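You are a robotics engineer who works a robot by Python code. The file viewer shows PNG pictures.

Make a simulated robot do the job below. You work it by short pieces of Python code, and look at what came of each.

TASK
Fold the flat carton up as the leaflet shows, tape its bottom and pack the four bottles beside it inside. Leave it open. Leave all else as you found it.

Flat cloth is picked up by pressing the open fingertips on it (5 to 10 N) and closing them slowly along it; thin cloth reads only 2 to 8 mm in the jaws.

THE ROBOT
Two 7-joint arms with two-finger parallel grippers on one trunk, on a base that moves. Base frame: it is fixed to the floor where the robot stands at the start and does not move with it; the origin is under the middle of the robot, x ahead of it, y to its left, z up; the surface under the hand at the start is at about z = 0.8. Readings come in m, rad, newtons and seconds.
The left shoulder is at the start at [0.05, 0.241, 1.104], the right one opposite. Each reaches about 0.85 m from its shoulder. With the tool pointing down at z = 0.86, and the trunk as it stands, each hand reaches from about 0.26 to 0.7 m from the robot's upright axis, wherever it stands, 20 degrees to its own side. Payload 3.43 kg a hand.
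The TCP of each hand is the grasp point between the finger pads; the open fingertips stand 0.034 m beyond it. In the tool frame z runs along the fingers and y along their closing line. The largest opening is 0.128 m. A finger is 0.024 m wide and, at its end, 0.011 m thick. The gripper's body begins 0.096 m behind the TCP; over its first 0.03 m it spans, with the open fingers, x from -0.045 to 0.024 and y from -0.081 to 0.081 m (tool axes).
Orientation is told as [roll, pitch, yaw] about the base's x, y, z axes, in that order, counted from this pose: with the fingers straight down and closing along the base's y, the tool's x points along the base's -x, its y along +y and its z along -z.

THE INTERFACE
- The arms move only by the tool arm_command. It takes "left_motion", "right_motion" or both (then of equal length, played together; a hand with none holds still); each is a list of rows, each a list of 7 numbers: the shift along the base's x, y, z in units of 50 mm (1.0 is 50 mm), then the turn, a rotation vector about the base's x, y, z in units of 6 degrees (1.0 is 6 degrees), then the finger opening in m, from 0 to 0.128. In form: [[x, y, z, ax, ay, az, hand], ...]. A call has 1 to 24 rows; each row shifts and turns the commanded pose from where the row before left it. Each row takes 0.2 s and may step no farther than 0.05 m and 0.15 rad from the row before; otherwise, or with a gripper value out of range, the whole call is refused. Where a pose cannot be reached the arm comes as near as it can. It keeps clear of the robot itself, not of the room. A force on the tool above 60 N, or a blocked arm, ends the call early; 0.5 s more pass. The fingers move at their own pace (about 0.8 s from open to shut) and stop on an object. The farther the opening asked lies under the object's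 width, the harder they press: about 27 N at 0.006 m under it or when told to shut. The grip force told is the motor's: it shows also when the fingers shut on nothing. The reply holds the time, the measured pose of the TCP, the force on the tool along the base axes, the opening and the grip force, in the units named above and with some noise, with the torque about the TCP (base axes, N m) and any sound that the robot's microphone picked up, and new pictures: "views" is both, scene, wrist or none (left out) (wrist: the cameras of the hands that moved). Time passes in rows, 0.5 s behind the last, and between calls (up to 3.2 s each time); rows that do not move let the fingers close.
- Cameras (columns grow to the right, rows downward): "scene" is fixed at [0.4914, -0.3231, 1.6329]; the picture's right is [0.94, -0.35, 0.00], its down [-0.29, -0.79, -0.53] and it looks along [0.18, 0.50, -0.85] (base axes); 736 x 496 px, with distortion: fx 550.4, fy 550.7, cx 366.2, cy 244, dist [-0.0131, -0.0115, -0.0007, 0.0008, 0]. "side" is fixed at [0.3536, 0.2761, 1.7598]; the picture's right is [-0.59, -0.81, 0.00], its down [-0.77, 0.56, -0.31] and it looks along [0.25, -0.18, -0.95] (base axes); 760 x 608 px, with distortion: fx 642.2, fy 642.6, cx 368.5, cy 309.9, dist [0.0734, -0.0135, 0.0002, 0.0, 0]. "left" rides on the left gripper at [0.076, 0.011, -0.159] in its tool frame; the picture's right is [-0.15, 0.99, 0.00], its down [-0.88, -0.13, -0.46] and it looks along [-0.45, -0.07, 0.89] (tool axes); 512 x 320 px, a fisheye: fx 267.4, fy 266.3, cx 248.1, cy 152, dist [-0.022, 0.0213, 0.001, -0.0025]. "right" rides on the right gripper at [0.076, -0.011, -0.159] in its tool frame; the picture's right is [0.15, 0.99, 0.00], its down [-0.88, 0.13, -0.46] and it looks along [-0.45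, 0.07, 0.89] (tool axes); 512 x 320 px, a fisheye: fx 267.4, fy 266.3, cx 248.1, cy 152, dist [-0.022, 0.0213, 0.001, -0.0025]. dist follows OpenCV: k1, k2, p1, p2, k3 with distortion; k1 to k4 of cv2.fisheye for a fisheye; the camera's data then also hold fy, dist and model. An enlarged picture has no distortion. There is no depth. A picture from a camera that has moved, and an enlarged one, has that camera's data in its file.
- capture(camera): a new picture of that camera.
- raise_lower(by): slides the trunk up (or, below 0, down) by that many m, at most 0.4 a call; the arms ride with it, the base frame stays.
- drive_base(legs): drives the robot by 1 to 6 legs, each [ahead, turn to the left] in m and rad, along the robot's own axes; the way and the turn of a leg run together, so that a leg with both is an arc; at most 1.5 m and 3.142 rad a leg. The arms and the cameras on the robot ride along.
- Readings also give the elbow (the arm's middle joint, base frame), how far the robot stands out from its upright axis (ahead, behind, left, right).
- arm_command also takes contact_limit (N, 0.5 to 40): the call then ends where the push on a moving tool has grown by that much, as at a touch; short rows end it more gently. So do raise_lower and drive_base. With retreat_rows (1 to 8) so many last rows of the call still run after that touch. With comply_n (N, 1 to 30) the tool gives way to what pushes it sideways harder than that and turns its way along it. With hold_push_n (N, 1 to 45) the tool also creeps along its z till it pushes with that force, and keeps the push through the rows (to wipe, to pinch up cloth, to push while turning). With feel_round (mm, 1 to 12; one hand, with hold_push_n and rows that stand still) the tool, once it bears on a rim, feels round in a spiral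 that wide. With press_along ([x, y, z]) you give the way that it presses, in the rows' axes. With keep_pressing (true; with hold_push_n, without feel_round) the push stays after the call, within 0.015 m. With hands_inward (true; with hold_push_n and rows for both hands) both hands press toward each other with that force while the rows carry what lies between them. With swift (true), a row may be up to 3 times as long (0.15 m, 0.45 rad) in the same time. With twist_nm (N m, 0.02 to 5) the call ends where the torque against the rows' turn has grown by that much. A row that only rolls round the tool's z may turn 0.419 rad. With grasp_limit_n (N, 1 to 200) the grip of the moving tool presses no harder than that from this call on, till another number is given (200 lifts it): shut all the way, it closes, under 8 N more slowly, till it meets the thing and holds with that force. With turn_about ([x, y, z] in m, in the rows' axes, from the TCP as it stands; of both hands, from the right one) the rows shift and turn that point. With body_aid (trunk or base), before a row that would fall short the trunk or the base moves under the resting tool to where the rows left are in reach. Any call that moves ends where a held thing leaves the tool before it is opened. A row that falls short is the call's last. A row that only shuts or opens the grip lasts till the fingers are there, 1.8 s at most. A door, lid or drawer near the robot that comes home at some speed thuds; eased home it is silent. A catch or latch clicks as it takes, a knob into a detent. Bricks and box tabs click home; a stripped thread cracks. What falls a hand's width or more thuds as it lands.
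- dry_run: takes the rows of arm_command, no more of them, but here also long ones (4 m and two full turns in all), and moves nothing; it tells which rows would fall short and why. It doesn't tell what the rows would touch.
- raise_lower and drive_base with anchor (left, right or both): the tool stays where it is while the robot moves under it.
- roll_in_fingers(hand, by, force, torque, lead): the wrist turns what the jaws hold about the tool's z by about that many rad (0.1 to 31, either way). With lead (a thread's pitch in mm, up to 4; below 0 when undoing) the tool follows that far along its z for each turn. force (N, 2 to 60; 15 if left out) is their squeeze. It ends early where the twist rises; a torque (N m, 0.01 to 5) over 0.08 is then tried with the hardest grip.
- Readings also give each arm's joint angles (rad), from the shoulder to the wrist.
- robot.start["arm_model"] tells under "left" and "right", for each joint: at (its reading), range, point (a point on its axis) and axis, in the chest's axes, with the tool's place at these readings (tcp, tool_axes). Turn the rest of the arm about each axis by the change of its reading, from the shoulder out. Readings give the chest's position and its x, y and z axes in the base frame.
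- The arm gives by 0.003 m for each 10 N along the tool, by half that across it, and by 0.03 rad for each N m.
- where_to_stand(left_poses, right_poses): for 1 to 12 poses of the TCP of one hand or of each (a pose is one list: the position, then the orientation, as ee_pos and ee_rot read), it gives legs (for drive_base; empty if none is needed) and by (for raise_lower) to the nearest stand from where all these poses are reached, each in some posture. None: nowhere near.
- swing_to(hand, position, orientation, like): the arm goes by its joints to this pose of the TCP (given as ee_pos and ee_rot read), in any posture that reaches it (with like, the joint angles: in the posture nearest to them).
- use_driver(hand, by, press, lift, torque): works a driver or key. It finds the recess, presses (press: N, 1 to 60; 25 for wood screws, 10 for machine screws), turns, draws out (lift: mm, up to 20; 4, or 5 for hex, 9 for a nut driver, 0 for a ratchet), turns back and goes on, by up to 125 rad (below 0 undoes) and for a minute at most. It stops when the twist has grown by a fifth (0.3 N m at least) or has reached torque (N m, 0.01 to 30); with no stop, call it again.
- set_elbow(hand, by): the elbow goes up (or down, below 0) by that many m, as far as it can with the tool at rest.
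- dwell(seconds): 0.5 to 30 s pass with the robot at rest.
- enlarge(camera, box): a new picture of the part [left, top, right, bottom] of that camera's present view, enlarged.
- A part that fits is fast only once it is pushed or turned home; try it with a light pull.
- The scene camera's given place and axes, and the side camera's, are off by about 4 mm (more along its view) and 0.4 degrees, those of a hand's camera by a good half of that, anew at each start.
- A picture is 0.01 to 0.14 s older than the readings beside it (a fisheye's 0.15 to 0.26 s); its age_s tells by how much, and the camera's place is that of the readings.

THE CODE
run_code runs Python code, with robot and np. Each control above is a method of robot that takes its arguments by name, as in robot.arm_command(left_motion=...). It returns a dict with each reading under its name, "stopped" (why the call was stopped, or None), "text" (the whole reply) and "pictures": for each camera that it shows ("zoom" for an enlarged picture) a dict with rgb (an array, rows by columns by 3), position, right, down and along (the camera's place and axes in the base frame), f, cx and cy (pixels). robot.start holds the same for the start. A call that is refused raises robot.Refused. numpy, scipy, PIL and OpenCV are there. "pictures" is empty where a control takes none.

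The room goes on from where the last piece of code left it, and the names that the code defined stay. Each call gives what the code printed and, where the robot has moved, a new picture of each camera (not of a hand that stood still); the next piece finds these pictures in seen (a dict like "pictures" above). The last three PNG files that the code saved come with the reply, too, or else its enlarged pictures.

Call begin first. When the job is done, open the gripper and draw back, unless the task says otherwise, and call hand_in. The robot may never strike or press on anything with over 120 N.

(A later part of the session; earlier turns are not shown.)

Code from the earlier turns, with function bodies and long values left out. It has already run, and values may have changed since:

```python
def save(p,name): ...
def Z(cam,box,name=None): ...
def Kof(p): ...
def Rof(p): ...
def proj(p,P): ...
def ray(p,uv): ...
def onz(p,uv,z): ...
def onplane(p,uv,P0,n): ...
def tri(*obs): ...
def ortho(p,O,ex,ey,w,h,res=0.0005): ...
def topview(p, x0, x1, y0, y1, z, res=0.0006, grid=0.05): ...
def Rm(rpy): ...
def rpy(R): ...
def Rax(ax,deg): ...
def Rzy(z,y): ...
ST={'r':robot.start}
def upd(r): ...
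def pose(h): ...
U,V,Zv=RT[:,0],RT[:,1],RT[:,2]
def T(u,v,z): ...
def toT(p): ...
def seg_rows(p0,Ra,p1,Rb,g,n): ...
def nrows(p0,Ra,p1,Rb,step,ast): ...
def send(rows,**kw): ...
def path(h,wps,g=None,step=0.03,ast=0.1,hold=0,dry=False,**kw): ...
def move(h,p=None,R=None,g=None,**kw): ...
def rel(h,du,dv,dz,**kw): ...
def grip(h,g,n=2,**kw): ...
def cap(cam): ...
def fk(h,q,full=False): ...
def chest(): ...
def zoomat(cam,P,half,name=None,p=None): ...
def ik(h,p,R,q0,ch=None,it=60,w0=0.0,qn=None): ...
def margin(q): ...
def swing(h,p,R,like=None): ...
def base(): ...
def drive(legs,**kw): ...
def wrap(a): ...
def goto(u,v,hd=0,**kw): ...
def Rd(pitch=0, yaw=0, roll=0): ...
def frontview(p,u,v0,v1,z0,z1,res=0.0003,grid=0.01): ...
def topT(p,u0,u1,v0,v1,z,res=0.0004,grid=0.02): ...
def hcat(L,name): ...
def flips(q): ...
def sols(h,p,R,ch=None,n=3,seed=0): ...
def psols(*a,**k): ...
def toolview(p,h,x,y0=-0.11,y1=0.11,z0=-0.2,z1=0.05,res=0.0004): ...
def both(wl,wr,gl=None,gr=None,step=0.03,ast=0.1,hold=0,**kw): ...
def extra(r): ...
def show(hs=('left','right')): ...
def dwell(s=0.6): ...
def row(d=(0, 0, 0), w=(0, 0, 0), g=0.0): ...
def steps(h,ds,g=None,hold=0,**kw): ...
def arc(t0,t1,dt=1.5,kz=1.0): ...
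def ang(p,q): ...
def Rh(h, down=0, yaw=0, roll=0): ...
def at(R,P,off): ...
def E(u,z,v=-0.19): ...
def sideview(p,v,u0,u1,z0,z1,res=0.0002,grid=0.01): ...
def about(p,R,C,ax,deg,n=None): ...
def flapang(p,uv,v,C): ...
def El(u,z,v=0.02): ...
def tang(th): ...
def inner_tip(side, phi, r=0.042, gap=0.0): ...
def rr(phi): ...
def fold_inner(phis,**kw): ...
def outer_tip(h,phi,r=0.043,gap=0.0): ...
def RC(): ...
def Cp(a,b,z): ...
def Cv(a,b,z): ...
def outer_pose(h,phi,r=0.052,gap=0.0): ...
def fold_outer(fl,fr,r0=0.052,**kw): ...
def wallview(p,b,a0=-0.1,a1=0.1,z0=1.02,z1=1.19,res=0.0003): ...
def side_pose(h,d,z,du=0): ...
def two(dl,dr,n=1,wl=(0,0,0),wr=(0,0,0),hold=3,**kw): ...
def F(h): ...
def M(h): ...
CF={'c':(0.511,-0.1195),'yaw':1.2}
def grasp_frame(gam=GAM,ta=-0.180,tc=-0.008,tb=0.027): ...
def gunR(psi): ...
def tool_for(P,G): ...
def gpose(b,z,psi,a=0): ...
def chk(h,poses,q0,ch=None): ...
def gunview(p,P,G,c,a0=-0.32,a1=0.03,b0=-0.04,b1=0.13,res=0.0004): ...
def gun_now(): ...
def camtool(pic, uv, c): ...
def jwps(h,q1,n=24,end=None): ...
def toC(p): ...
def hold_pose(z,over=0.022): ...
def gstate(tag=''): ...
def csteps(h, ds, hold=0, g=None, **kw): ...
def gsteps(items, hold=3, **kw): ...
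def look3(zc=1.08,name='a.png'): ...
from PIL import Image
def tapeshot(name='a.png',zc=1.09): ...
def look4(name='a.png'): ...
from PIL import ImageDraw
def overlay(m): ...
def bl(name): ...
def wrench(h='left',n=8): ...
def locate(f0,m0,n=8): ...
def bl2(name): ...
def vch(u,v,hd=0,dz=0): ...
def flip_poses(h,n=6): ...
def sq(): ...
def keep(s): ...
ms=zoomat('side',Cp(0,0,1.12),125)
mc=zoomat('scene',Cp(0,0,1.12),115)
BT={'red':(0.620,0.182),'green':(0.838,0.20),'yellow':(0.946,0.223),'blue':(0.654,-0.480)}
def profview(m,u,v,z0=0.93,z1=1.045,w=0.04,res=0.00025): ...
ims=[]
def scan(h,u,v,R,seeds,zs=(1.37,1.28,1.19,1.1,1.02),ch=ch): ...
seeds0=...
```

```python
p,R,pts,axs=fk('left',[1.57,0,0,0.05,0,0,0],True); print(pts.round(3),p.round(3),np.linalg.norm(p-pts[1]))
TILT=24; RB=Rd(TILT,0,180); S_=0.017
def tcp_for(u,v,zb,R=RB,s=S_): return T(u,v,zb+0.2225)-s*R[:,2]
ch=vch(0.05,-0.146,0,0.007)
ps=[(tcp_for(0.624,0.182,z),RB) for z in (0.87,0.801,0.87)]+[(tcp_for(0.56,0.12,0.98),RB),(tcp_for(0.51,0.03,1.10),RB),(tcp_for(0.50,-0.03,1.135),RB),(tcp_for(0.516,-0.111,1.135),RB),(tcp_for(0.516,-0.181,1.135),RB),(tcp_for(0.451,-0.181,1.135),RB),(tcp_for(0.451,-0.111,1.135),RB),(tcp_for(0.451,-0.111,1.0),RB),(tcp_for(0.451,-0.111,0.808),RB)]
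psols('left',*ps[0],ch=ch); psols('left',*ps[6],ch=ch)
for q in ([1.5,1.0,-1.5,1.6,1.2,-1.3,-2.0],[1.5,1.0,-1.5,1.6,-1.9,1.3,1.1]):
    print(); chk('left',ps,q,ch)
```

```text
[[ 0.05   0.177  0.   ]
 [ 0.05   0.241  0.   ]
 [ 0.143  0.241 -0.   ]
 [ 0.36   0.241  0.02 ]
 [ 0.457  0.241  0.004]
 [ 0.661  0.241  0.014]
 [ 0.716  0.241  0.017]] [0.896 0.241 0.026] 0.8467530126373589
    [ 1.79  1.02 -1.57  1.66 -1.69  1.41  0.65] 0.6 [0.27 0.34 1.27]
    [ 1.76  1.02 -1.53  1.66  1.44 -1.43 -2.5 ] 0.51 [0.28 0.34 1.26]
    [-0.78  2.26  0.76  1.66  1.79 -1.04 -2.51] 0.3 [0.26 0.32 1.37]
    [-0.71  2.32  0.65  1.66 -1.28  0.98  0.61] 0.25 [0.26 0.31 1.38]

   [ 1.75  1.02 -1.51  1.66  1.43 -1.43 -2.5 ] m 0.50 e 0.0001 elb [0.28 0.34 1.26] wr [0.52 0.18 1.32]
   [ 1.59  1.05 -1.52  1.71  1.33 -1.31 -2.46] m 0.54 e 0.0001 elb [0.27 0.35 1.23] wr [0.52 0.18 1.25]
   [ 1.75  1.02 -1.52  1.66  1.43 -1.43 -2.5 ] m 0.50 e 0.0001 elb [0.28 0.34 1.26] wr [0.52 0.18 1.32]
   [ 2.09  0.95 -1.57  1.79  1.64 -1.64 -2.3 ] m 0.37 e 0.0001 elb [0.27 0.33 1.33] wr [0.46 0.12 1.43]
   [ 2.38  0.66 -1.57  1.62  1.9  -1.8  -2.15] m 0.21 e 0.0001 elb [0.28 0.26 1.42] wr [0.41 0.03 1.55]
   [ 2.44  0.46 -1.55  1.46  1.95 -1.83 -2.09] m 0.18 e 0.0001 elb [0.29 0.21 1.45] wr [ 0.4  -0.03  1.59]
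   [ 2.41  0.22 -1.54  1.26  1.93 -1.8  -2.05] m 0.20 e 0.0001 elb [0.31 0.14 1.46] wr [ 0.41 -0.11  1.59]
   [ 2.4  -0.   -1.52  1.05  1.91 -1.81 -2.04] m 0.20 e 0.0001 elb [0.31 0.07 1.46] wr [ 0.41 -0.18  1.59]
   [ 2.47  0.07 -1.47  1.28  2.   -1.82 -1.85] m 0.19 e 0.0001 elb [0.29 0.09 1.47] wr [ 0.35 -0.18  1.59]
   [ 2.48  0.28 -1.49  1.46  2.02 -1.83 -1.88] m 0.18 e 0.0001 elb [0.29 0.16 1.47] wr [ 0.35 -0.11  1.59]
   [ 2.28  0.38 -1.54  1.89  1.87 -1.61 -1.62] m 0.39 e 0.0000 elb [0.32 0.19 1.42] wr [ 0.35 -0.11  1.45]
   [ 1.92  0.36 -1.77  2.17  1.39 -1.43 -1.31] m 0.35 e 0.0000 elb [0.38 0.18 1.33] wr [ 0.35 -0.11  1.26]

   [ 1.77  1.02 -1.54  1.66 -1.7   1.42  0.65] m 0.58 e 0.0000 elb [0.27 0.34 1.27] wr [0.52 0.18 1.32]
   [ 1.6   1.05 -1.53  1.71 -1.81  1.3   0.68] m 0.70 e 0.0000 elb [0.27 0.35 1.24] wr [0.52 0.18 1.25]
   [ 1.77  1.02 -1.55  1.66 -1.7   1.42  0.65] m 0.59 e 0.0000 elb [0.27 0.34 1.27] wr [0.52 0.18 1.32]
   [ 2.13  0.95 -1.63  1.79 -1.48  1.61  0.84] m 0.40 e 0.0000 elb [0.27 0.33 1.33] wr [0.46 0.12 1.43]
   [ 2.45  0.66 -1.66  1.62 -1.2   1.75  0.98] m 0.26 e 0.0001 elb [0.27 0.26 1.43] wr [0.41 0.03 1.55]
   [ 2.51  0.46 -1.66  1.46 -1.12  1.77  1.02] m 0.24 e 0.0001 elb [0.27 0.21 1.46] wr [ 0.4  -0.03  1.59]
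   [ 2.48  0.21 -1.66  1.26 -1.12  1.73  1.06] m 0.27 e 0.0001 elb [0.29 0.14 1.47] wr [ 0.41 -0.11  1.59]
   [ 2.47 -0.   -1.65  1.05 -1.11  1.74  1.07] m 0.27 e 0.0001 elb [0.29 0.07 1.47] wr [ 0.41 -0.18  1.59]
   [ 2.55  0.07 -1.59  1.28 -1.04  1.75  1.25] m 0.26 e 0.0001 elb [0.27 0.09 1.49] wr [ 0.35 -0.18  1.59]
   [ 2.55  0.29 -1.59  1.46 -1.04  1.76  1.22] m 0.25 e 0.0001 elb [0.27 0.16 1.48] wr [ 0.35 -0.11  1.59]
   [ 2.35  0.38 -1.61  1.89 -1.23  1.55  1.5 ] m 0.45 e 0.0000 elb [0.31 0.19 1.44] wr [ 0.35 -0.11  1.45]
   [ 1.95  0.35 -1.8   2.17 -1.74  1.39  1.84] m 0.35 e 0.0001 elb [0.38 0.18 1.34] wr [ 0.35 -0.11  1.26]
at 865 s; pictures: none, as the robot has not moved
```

```python
b=base(); bT=toT([b[0],b[1],0])
for h,s in (('left',1),('right',-1)):
    p=T(bT[0]+0.50,bT[1]+s*0.32,1.17)
    q,e=ik(h,p,RB,[1.9,1.0,-1.55,1.75,-1.55,1.5,0.8],None,it=40,w0=0.3); print(h,q.round(2),e)
    swing(h,p,RB,like=q); print(np.round(ST['r'][h+'_joint angles'],2),(toT(pose(h)[0])-bT).round(3))
    grip(h,0.06)
```

```text
left [ 2.01  1.11 -1.58  1.86 -1.56  1.58  0.75] 3.422856435018614e-05
[ 1.97  1.11 -1.53  1.86 -1.57  1.59  0.74] [0.499 0.32  1.17 ]
right [ 2.01  1.11 -1.57  1.86 -1.56  1.58  0.75] 3.464256940793783e-05
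[ 1.97  1.12 -1.55  1.87 -1.57  1.58  0.75] [ 0.5   -0.321  1.169]
at 879 s; pictures: scene, right, left, side
```

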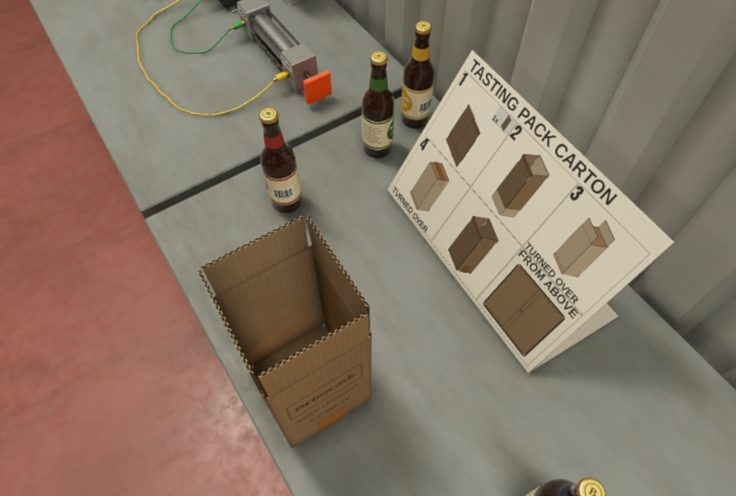

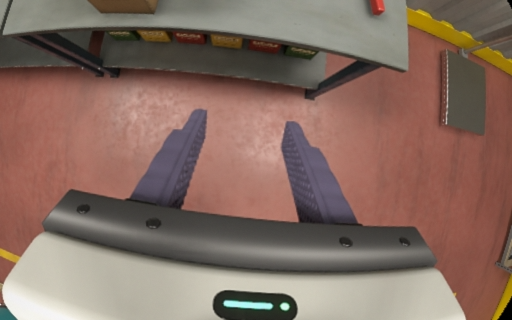

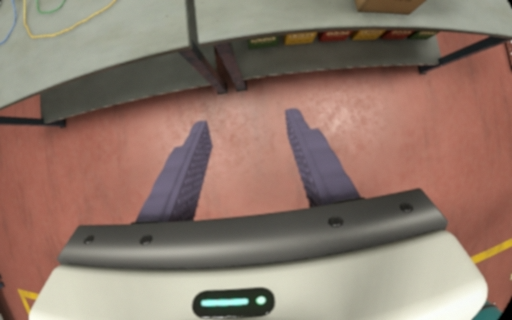

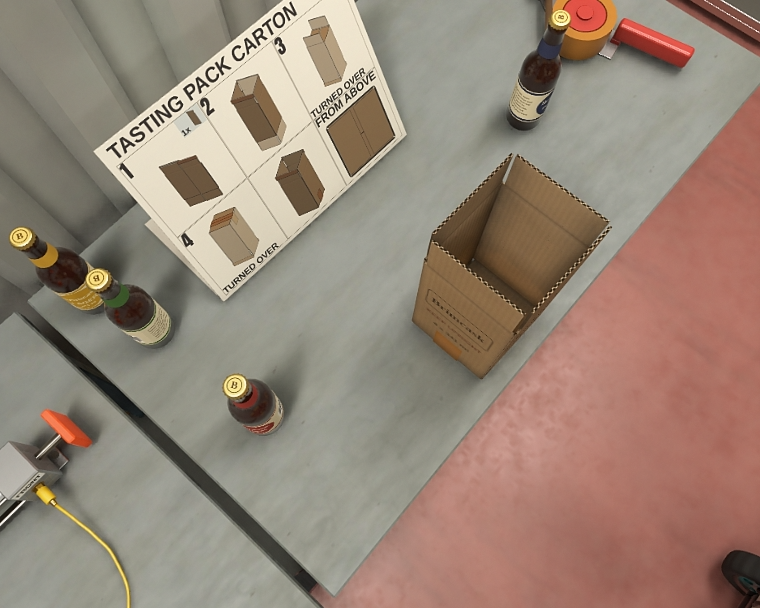

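```python
goto(0.045,-0.146,0)
r=upd(robot.raise_lower(by=0.006)); print(r['trunk travel left (down, up)'])
both([(tcp_for(0.624,0.182,0.801,s=0.085),RB)],[(tcp_for(0.654,-0.480,0.801,s=0.085),RB)],step=0.015,hold=3)
def capview(h,u,v,z=1.026,w=0.035,half=45):
    m=zoomat(h,T(u,v,z),half); return m,topT(m,u-w,u+w,v-w,v+w,z,res=0.00015,grid=0.01)
m1,i1=capview('left',0.624,0.182); m2,i2=capview('right',0.654,-0.480); hcat([i1,i2],'t31.png')
```

```text
base T [ 0.0449 -0.1468] head 0.4 None
[-0.401, 0.0]
at 887 s; pictures: scene, right, left, side, t31.png
```

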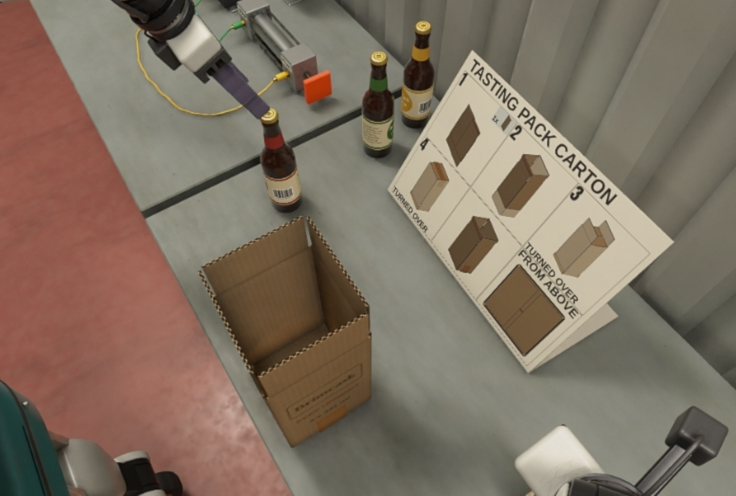

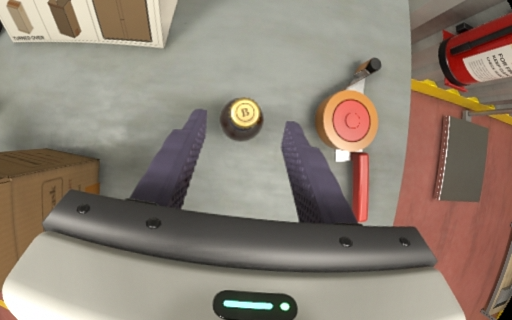

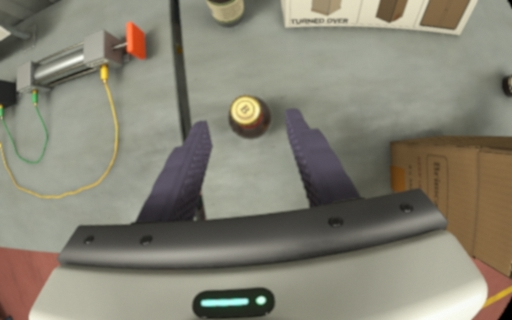

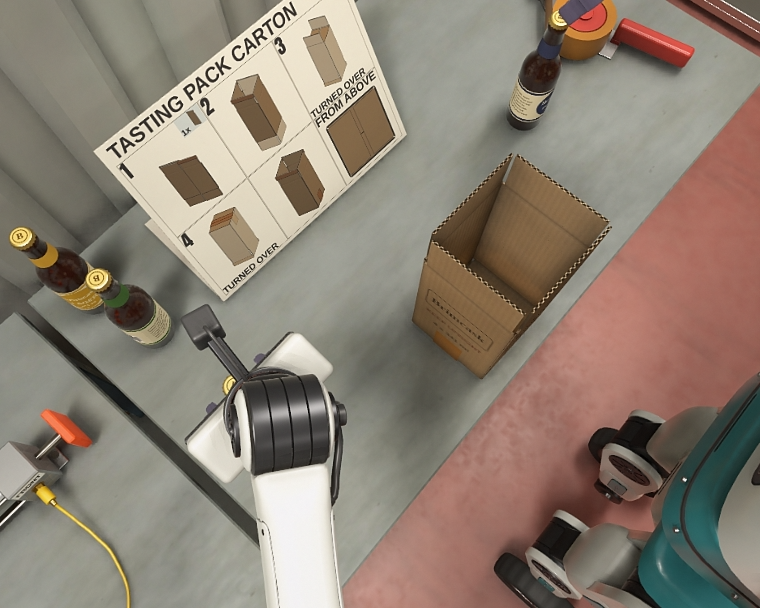

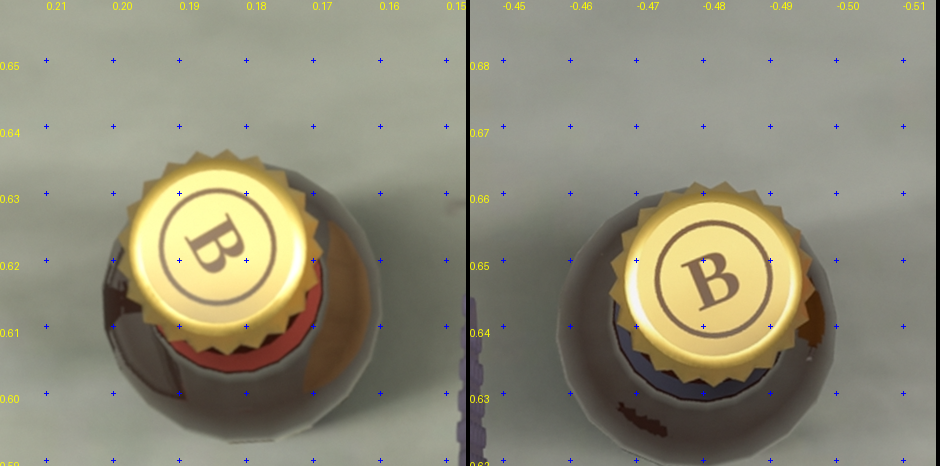

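```python
BT['red']=(0.622,0.1855); BT['blue']=(0.647,-0.484)
path('left',[(tcp_for(*BT['red'],0.801,s=0.06),RB),(tcp_for(*BT['red'],0.801,s=0.015),RB)],g=0.045,step=0.01,hold=3)
print(toT(pose('left')[0]).round(4),toT(tcp_for(*BT['red'],0.801,s=0.015)).round(4),F('left').round(1))
def gv(h,name,cam2='scene'):
    p,R=pose(h); c=p+0.015*R[:,2]
    m1=zoomat(h,c,55); m2=zoomat(cam2,c,35); hcat([m1['rgb'],m2['rgb']],name)
gv('left','t32.png')
```

```text
[0.6152 0.1867 1.0371] [0.6159 0.1855 1.0372] [-1.1  0.3 -0.3]
at 889 s; pictures: scene, left, side, t32.png
```

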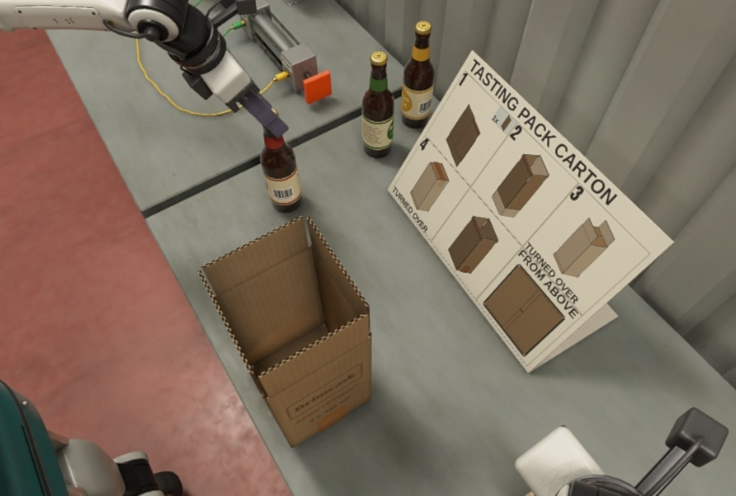

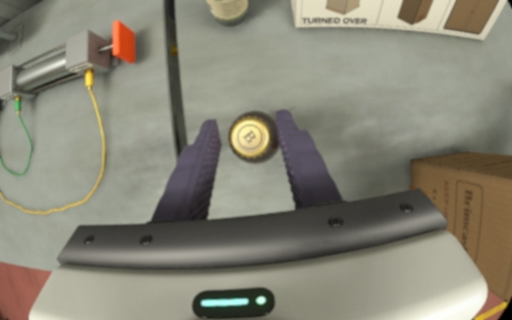

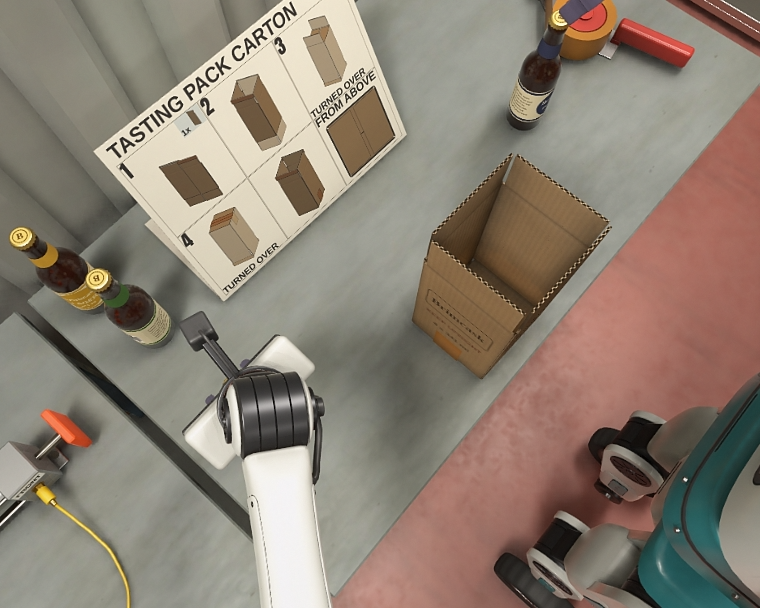

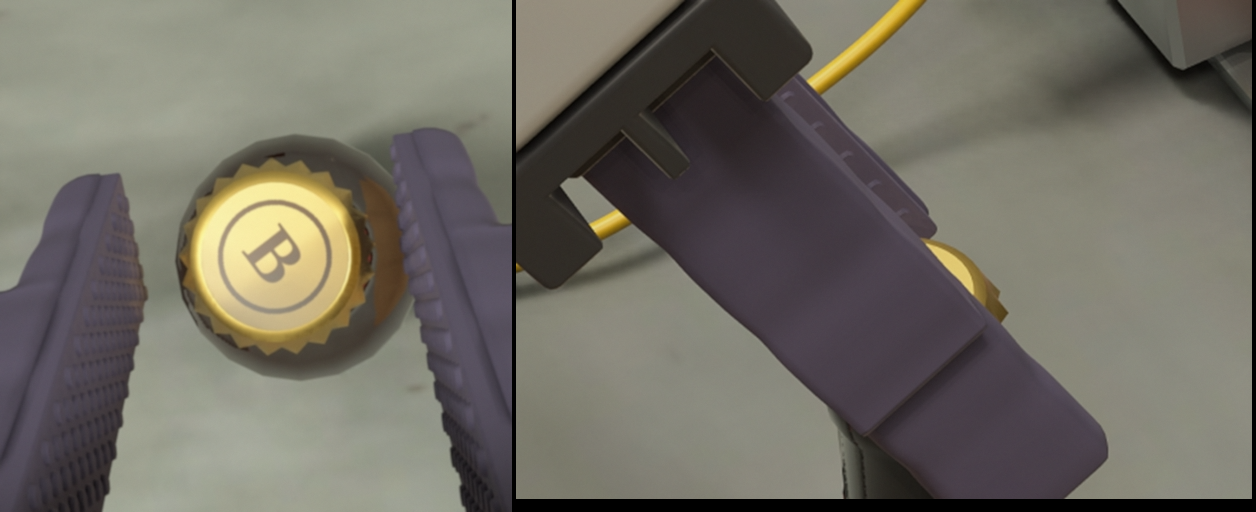

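```python
grip('left',0.036,2); grip('left',0.0,2); r=dwell(0.5)
print(ST['r']['left_grip_width'],ST['r']['left_gripper_force'],F('left').round(1),M('left').round(2))
for k in range(5):
    steps('left',[(0,0,0.002)],hold=3); print(toT(pose('left')[0]).round(4),ST['r']['left_grip_width'],F('left').round(1),M('left').round(2))
def bview(h,name):
    p,R=pose(h); c=p+0.015*R[:,2]
    m1=zoomat(h,c,55); m2=zoomat('scene',c-np.array([0,0,0.1]),100); hcat([m1['rgb'],m2['rgb']],name)
bview('left','t33.png')
```

```text
0.029 26.1 [ 0.4 -0.4 -0.3] [-0.02  0.04 -0.02]
[0.6156 0.1867 1.0372] 0.029 [ 0.7  0.4 -4.5] [-0.01  0.01 -0.01]
[0.6164 0.1853 1.0402] 0.029 [-0.4  0.7 -5.5] [-0.    0.04  0.  ]
[0.6156 0.1887 1.0419] 0.029 [-0.2  0.1 -5.7] [-0.01  0.04 -0.03]
[0.6156 0.1861 1.0458] 0.029 [ 0.3 -0.4 -5.8] [ 0.03  0.02 -0.01]
[0.6147 0.1871 1.0486] 0.029 [ 0.2  0.1 -5.4] [-0.    0.04 -0.03]
at 897 s; pictures: scene, left, side, t33.png
```

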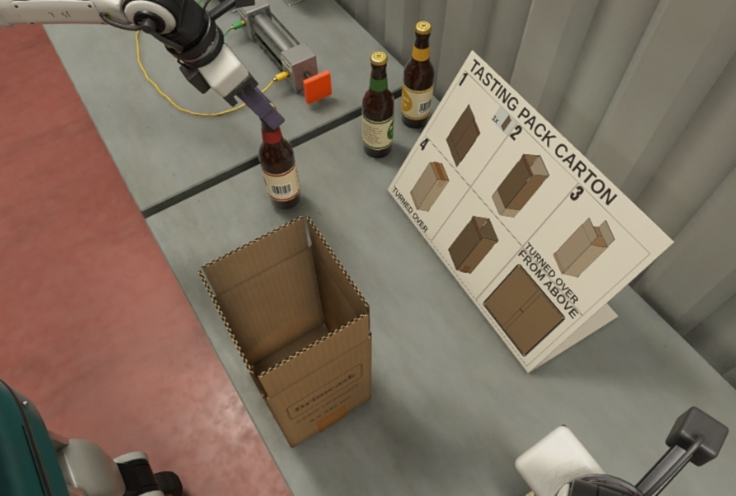

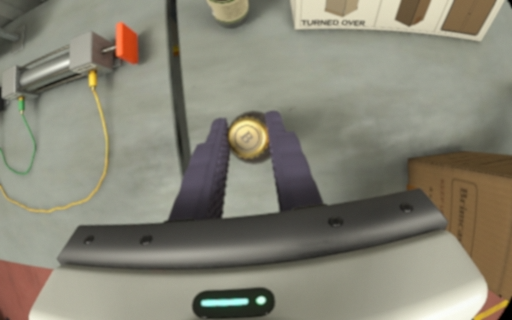

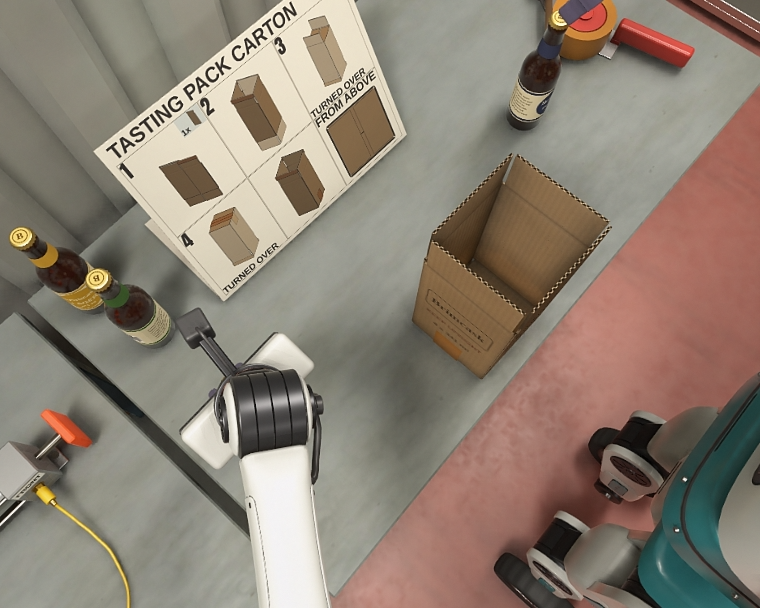

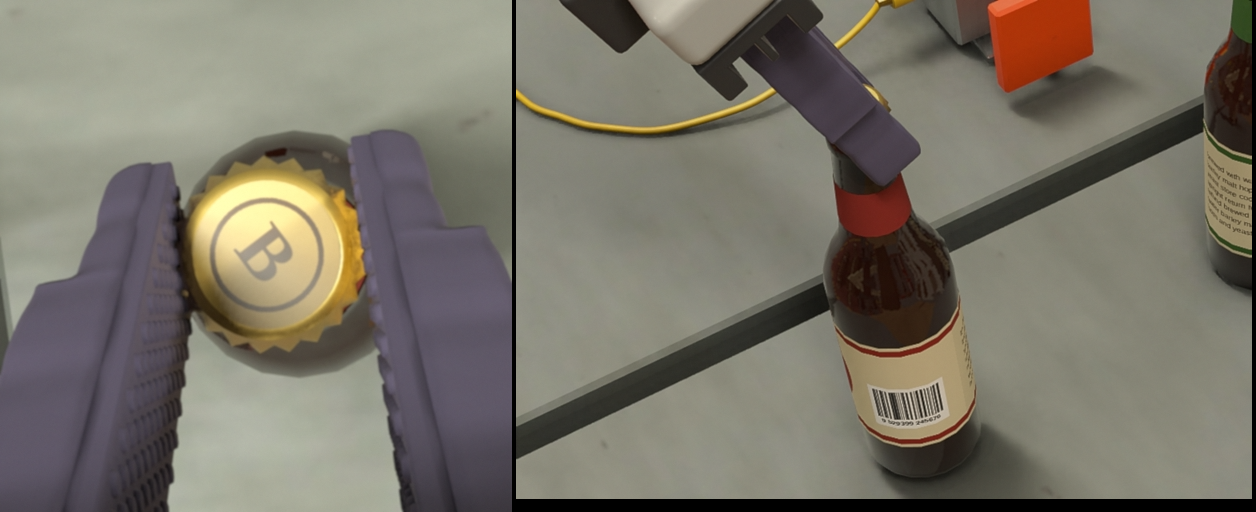

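```python
def capz(h):
    p,R=pose(h); return zoomat(h,p+0.015*R[:,2],40)['rgb']
a0=capz('left'); dwell(5); a1=capz('left')
steps('left',[(0,0,-0.003)]*3,hold=2)
for k in range(10):
    steps('left',[(0,0,-0.0012)],hold=3); print(toT(pose('left')[0]).round(4),ST['r']['left_grip_width'],F('left').round(1))
    if F('left')[2]>13: break
steps('left',[(0,0,0.002)]*8,hold=3); print(toT(pose('left')[0]).round(4),ST['r']['left_grip_width'],F('left').round(1))
a2=capz('left'); hcat([a0,a1,a2],'t34.png')
```

```text
[0.6146 0.1867 1.0372] 0.029 [ 0.5 -0.5 -5.9]
[0.615  0.1867 1.0372] 0.029 [-0.1 -1.  -3.2]
[0.6144 0.1871 1.0372] 0.029 [ 0.4 -1.  -0.4]
[0.6145 0.1866 1.0371] 0.029 [ 0.7 -2.2  2.4]
[0.6146 0.1862 1.037 ] 0.0289 [ 0.  -1.6  5.4]
[0.6144 0.1863 1.037 ] 0.0289 [ 1.  -0.5  5.2]
[0.6144 0.1863 1.037 ] 0.0289 [ 0.9 -0.7  7.7]
[0.6143 0.1863 1.037 ] 0.0289 [0.5 0.2 9.4]
[0.6143 0.1863 1.037 ] 0.0289 [ 0.3 -0.1 10. ]
[0.6143 0.1863 1.037 ] 0.0289 [ 0.3  0.4 10.8]
[0.6154 0.1863 1.0428] 0.0289 [-0.7 -0.1 -5.8]
at 914 s; pictures: scene, left, side, t34.png
```

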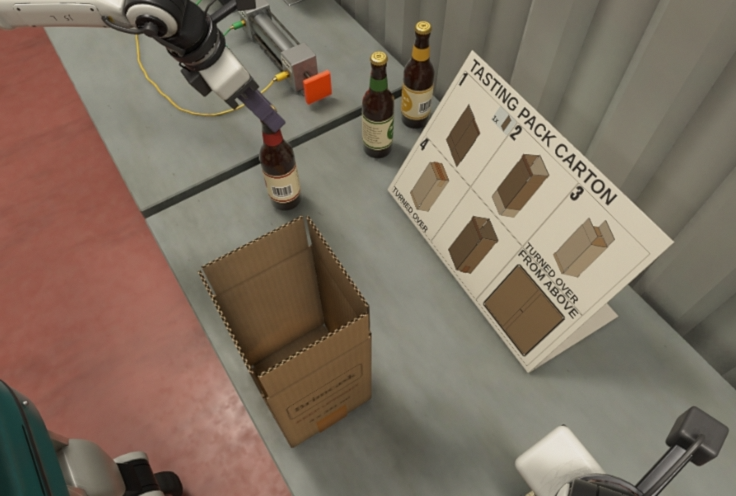

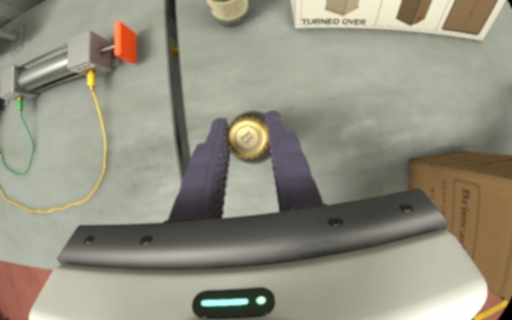

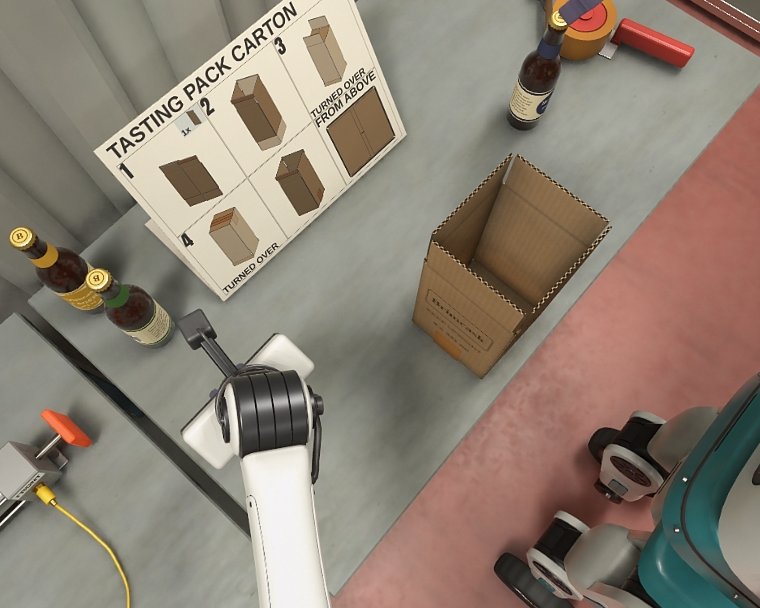

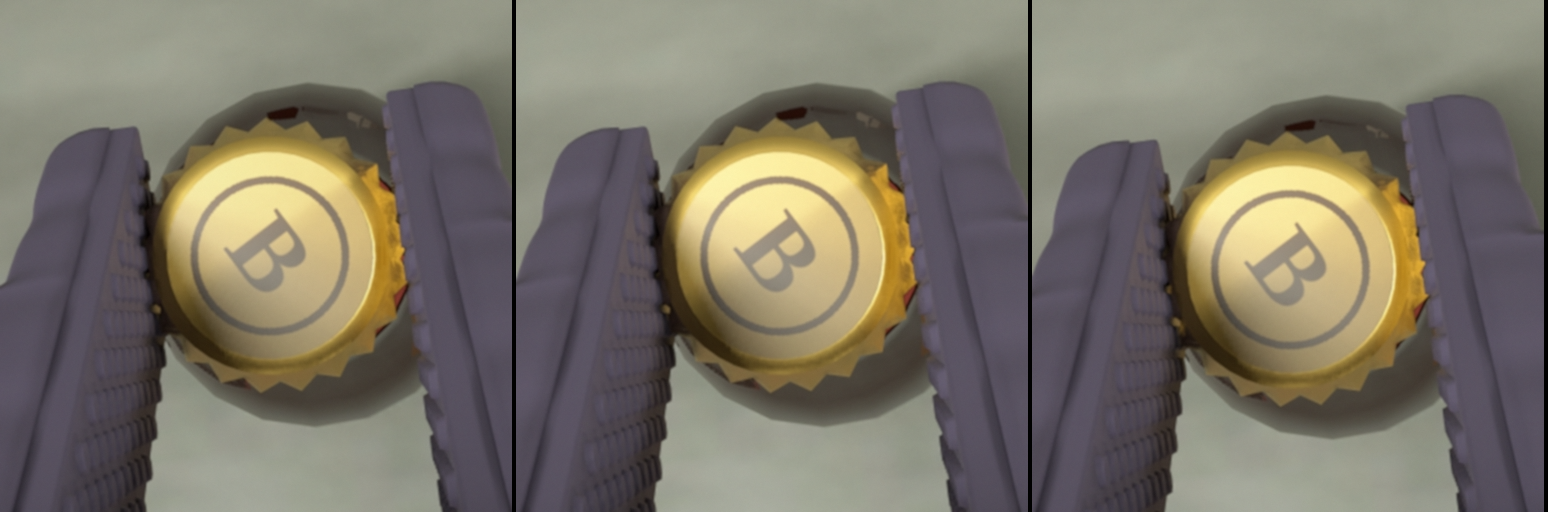

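```python
S_=0.015
def bt(u,v,zb): return (tcp_for(u,v,zb,RB,S_),RB)
def bstate(h,tag=''):
    p,R=pose(h); c=p+S_*R[:,2]; d=R@RB.T@np.array([0,0,-0.2225]); bot=c+d
    print(tag,'cap',toT(c).round(4),'bottom',toT(bot).round(4),'F',F(h).round(1),'M',M(h).round(2),'w',ST['r'][h+'_grip_width'],'q',np.round(ST['r'][h+'_joint angles'],2)); return toT(bot),F(h)
wps=[bt(0.615,0.18,0.86),bt(0.56,0.13,0.99),bt(0.52,0.04,1.10),bt(0.505,-0.01,1.137),bt(0.50,-0.125,1.137)]
path('left',wps,dry=True,step=0.04)
path('left',wps,step=0.012,hold=4); bstate('left')
def inview(h,name,z=1.116,half=110):
    m=zoomat(h,Cp(0,0,z),half); hcat([m['rgb'],topT(m,0.39,0.58,-0.24,-0.05,z,res=0.0003)],name)
inview('left','t35.png')
```

```text
every row is in reach
 cap [ 0.4996 -0.1254  1.3609] bottom [ 0.4996 -0.1244  1.1384] F [ 0.5  0.1 -5.5] M [0.   0.05 0.02] w 0.0289 q [ 2.43  0.17 -1.55  1.24 -1.18  1.8   1.12]
at 925 s; pictures: scene, left, side, t35.png
```

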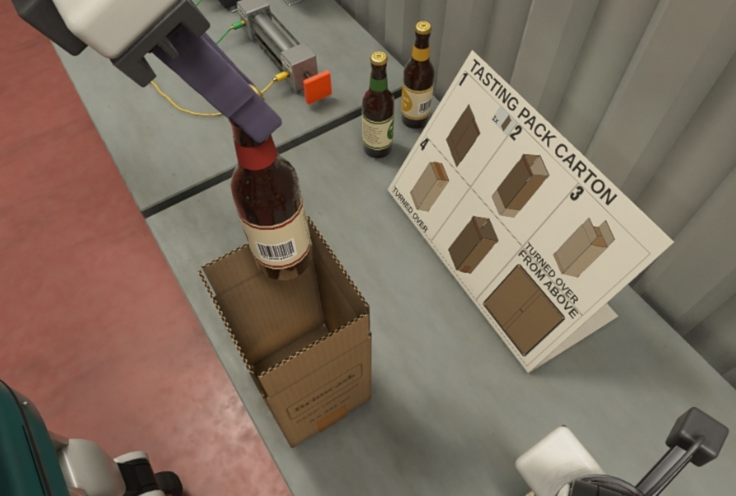

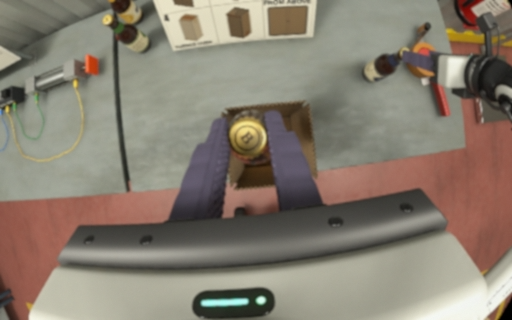

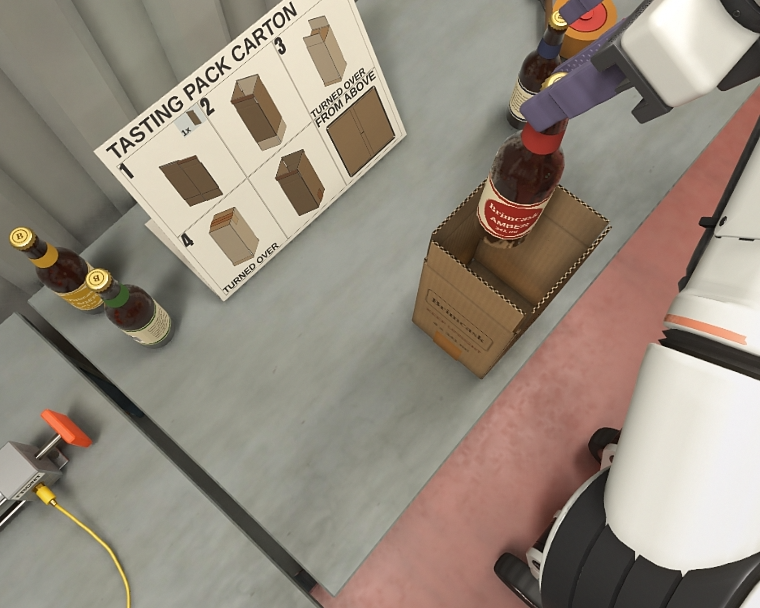

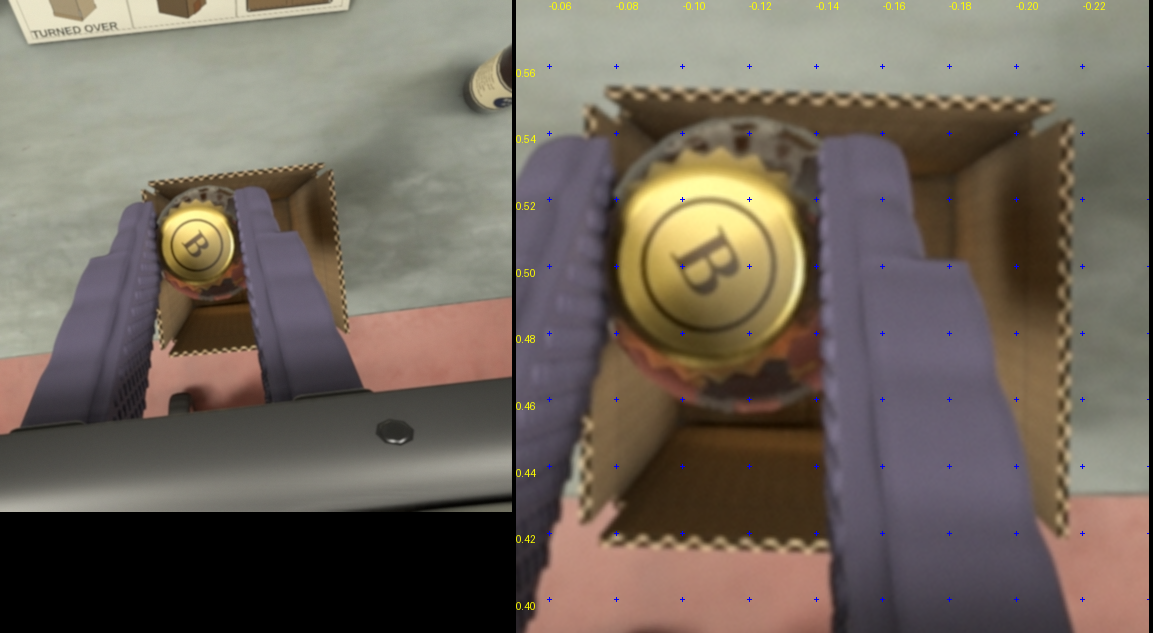

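```python
CF['c']=(0.483,-0.144); CF['yaw']=-1.2
path('left',[bt(0.503,-0.122,1.09)],step=0.008,hold=2,contact_limit=4); bstate('left')
path('left',[bt(0.506,-0.118,0.835)],step=0.012,hold=3,contact_limit=5); bstate('left')
inview('left','t36.png',z=1.049,half=150)
```

```text
cap [ 0.5032 -0.1212  1.3121] bottom [ 0.503  -0.1208  1.0896] F [-0.4 -0.7 -5.6] M [ 0.03  0.03 -0.05] w 0.0289 q [ 2.38  0.24 -1.59  1.42 -1.2   1.7   1.2 ]
 cap [ 0.5062 -0.1176  1.0576] bottom [ 0.5047 -0.119   0.8351] F [-0.   0.3 -5.8] M [ 0.02  0.06 -0.01] w 0.0289 q [ 2.06  0.31 -1.88  1.93 -1.61  1.27  1.61]
at 939 s; pictures: scene, left, side, t36.png
```

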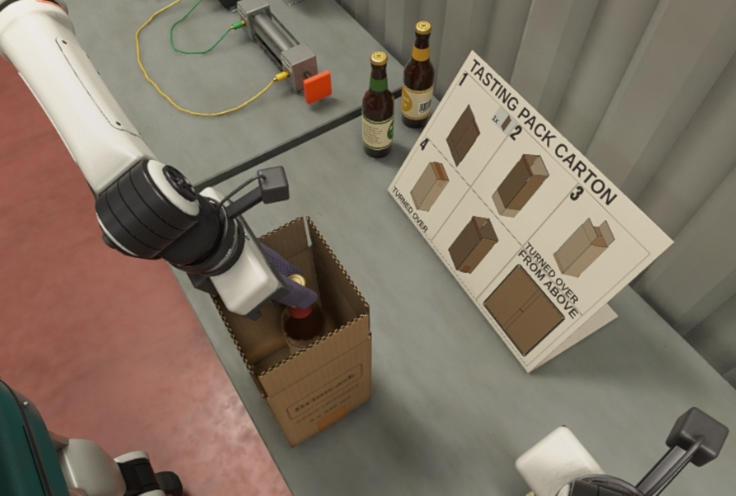

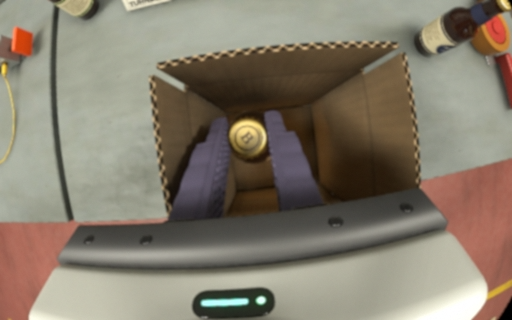

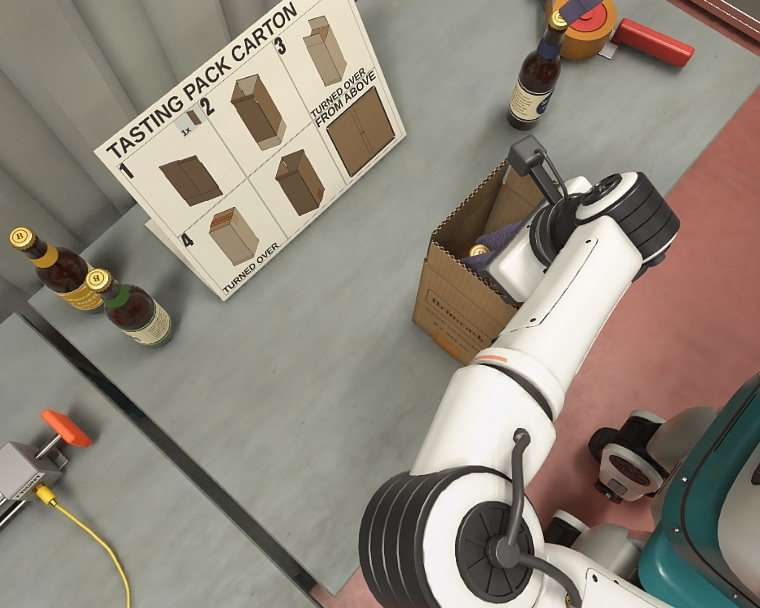

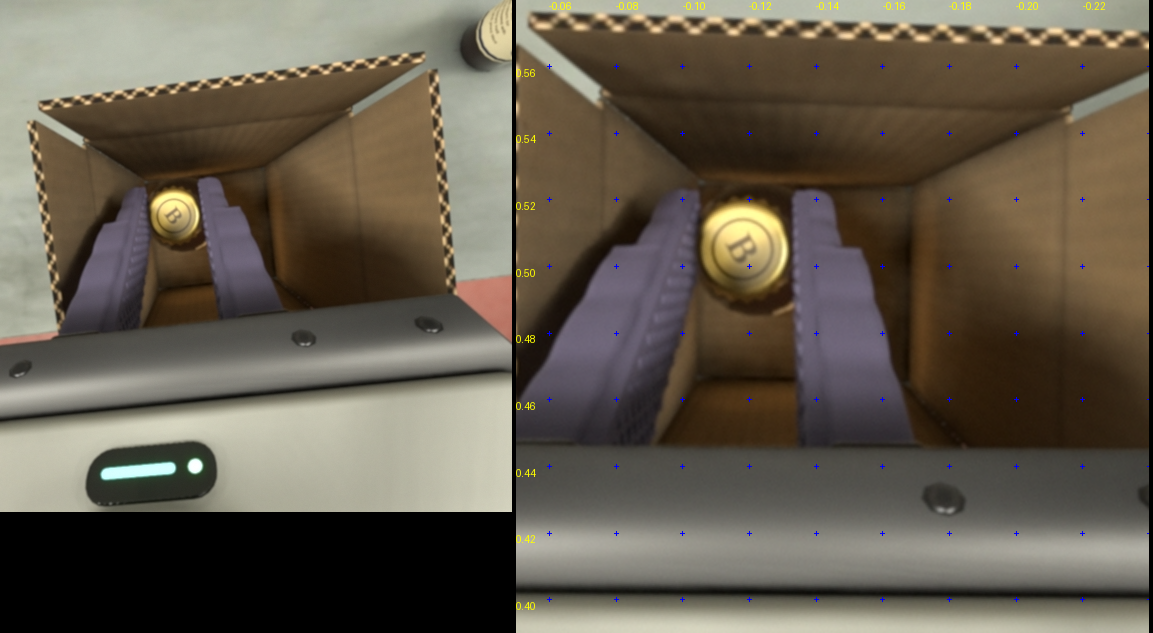

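```python
path('left',[bt(0.518,-0.1085,0.825)],step=0.004,hold=3); bot,f=bstate('left')
steps('left',[((0.518-bot[0])/2,(-0.1085-bot[1])/2,-0.004)]*2,hold=2); bstate('left')
def setdown(h,n=14,d=0.0015,lim=-1.5):
    for k in range(n):
        steps(h,[(0,0,-d)],hold=3); bot,f=bstate(h)
        if f[2]>lim: return True
    return False
setdown('left')
inview('left','t37.png',z=1.046,half=150)
```

```text
cap [ 0.5194 -0.1083  1.0482] bottom [ 0.5199 -0.107   0.8257] F [-0.7 -0.5 -5.8] M [-0.    0.04  0.02] w 0.0289 q [ 2.04  0.32 -1.91  1.92 -1.64  1.26  1.6 ]
 cap [ 0.517  -0.1095  1.0404] bottom [ 0.5175 -0.1085  0.8179] F [-0.1 -0.1 -5.7] M [ 0.    0.02 -0.02] w 0.0289 q [ 2.02  0.31 -1.92  1.92 -1.66  1.25  1.62]
 cap [ 0.5162 -0.1094  1.0372] bottom [ 0.5165 -0.1086  0.8147] F [-0.1 -0.7 -5.6] M [0.   0.01 0.01] w 0.0289 q [ 2.02  0.31 -1.92  1.92 -1.66  1.25  1.62]
 cap [ 0.5174 -0.1091  1.0368] bottom [ 0.5177 -0.1083  0.8143] F [-0.4 -0.5 -6.3] M [0.02 0.04 0.  ] w 0.0289 q [ 2.02  0.31 -1.92  1.92 -1.67  1.25  1.62]
 cap [ 0.5162 -0.1104  1.0345] bottom [ 0.5167 -0.1094  0.812 ] F [ 0.   0.1 -5.9] M [-0.03  0.04  0.04] w 0.0289 q [ 2.02  0.31 -1.92  1.93 -1.67  1.25  1.63]
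 cap [ 0.5163 -0.1094  1.0332] bottom [ 0.5168 -0.1084  0.8107] F [-0.5  0.4 -5.8] M [ 0.01  0.05 -0.01] w 0.0286 q [ 2.01  0.31 -1.92  1.92 -1.68  1.24  1.63]
 cap [ 0.5164 -0.11    1.0312] bottom [ 0.5169 -0.1087  0.8087] F [-0.2  0.5 -4.7] M [-0.    0.04 -0.01] w 0.0286 q [ 2.01  0.31 -1.92  1.92 -1.68  1.24  1.63]
 cap [ 0.5168 -0.1101  1.0307] bottom [ 0.5175 -0.1093  0.8082] F [ 1.1  1.1 -2.5] M [ 0.01 -0.02  0.  ] w 0.0286 q [ 2.01  0.31 -1.93  1.92 -1.68  1.24  1.63]
 cap [ 0.5161 -0.1098  1.0307] bottom [ 0.5175 -0.109   0.8082] F [1.7 0.4 2.7] M [-0.07 -0.05  0.06] w 0.0286 q [ 2.02  0.31 -1.94  1.93 -1.68  1.23  1.64]
at 948 s; pictures: scene, left, side, t37.png
```

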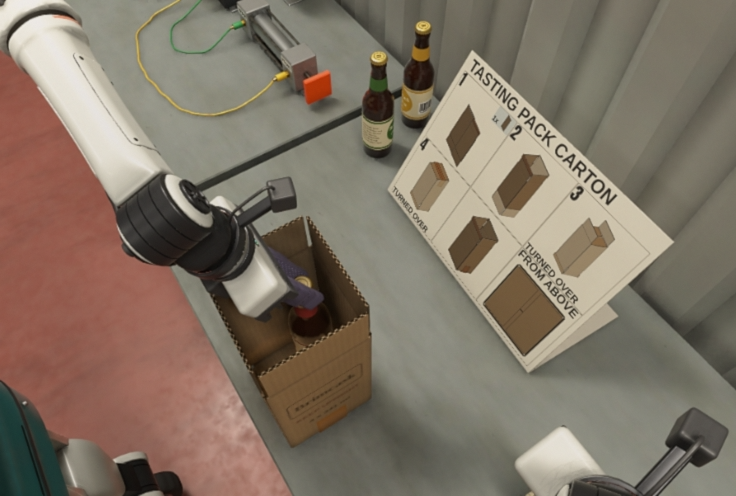

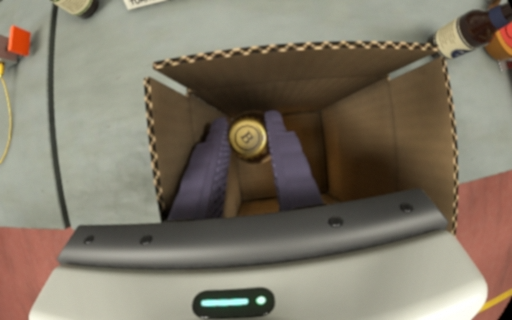

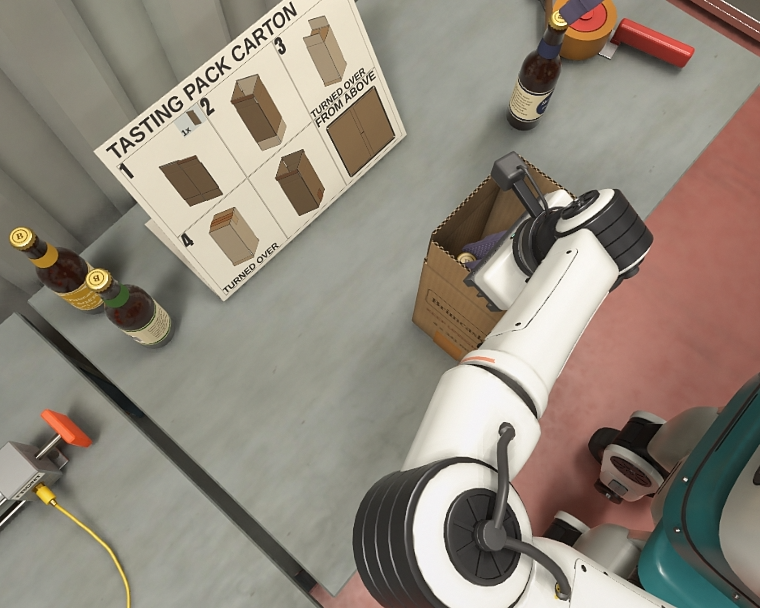

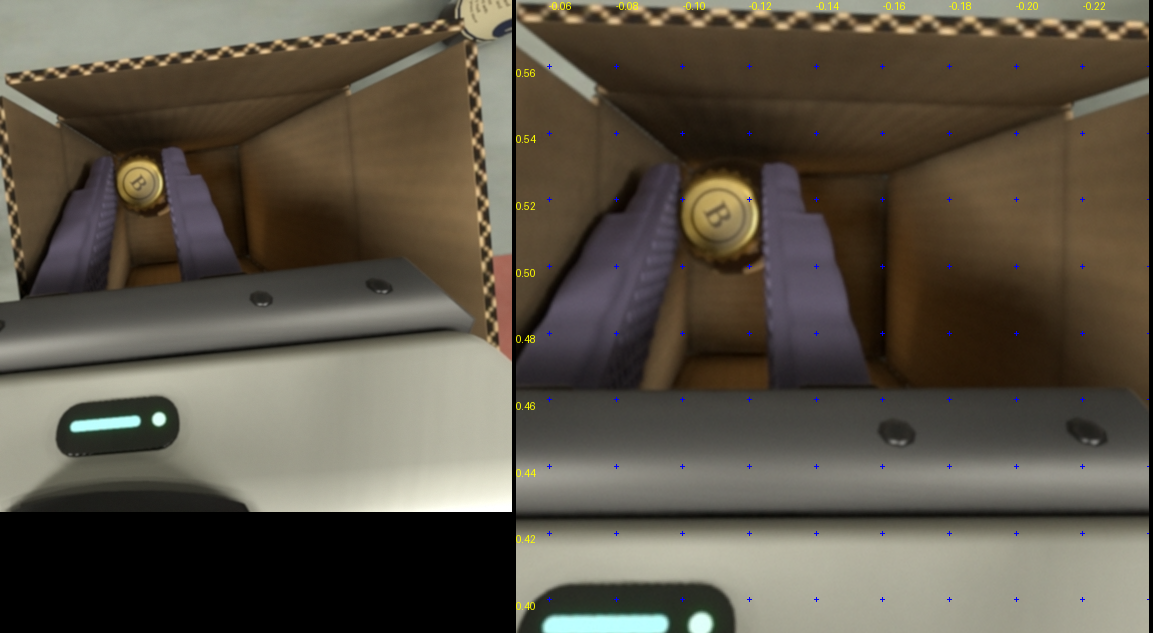

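```python
grip('left',0.036,4); print(F('left').round(1),ST['r']['left_grip_width'])
steps('left',[(-0.001,0,0.005)]*6,hold=2); print(F('left').round(1))
steps('left',[(0,-0.002,0.012)]*8,hold=3); print(F('left').round(1),toT(pose('left')[0]))
inview('left','t38.png',z=1.033,half=110)
```

```text
[0.8 0.  0.7] 0.0357
[-0.3 -0.5 -0.1]
[-0.3  0.8  0.1] [ 0.5039 -0.1247  1.1687]
at 955 s; pictures: scene, left, side, t38.png
```

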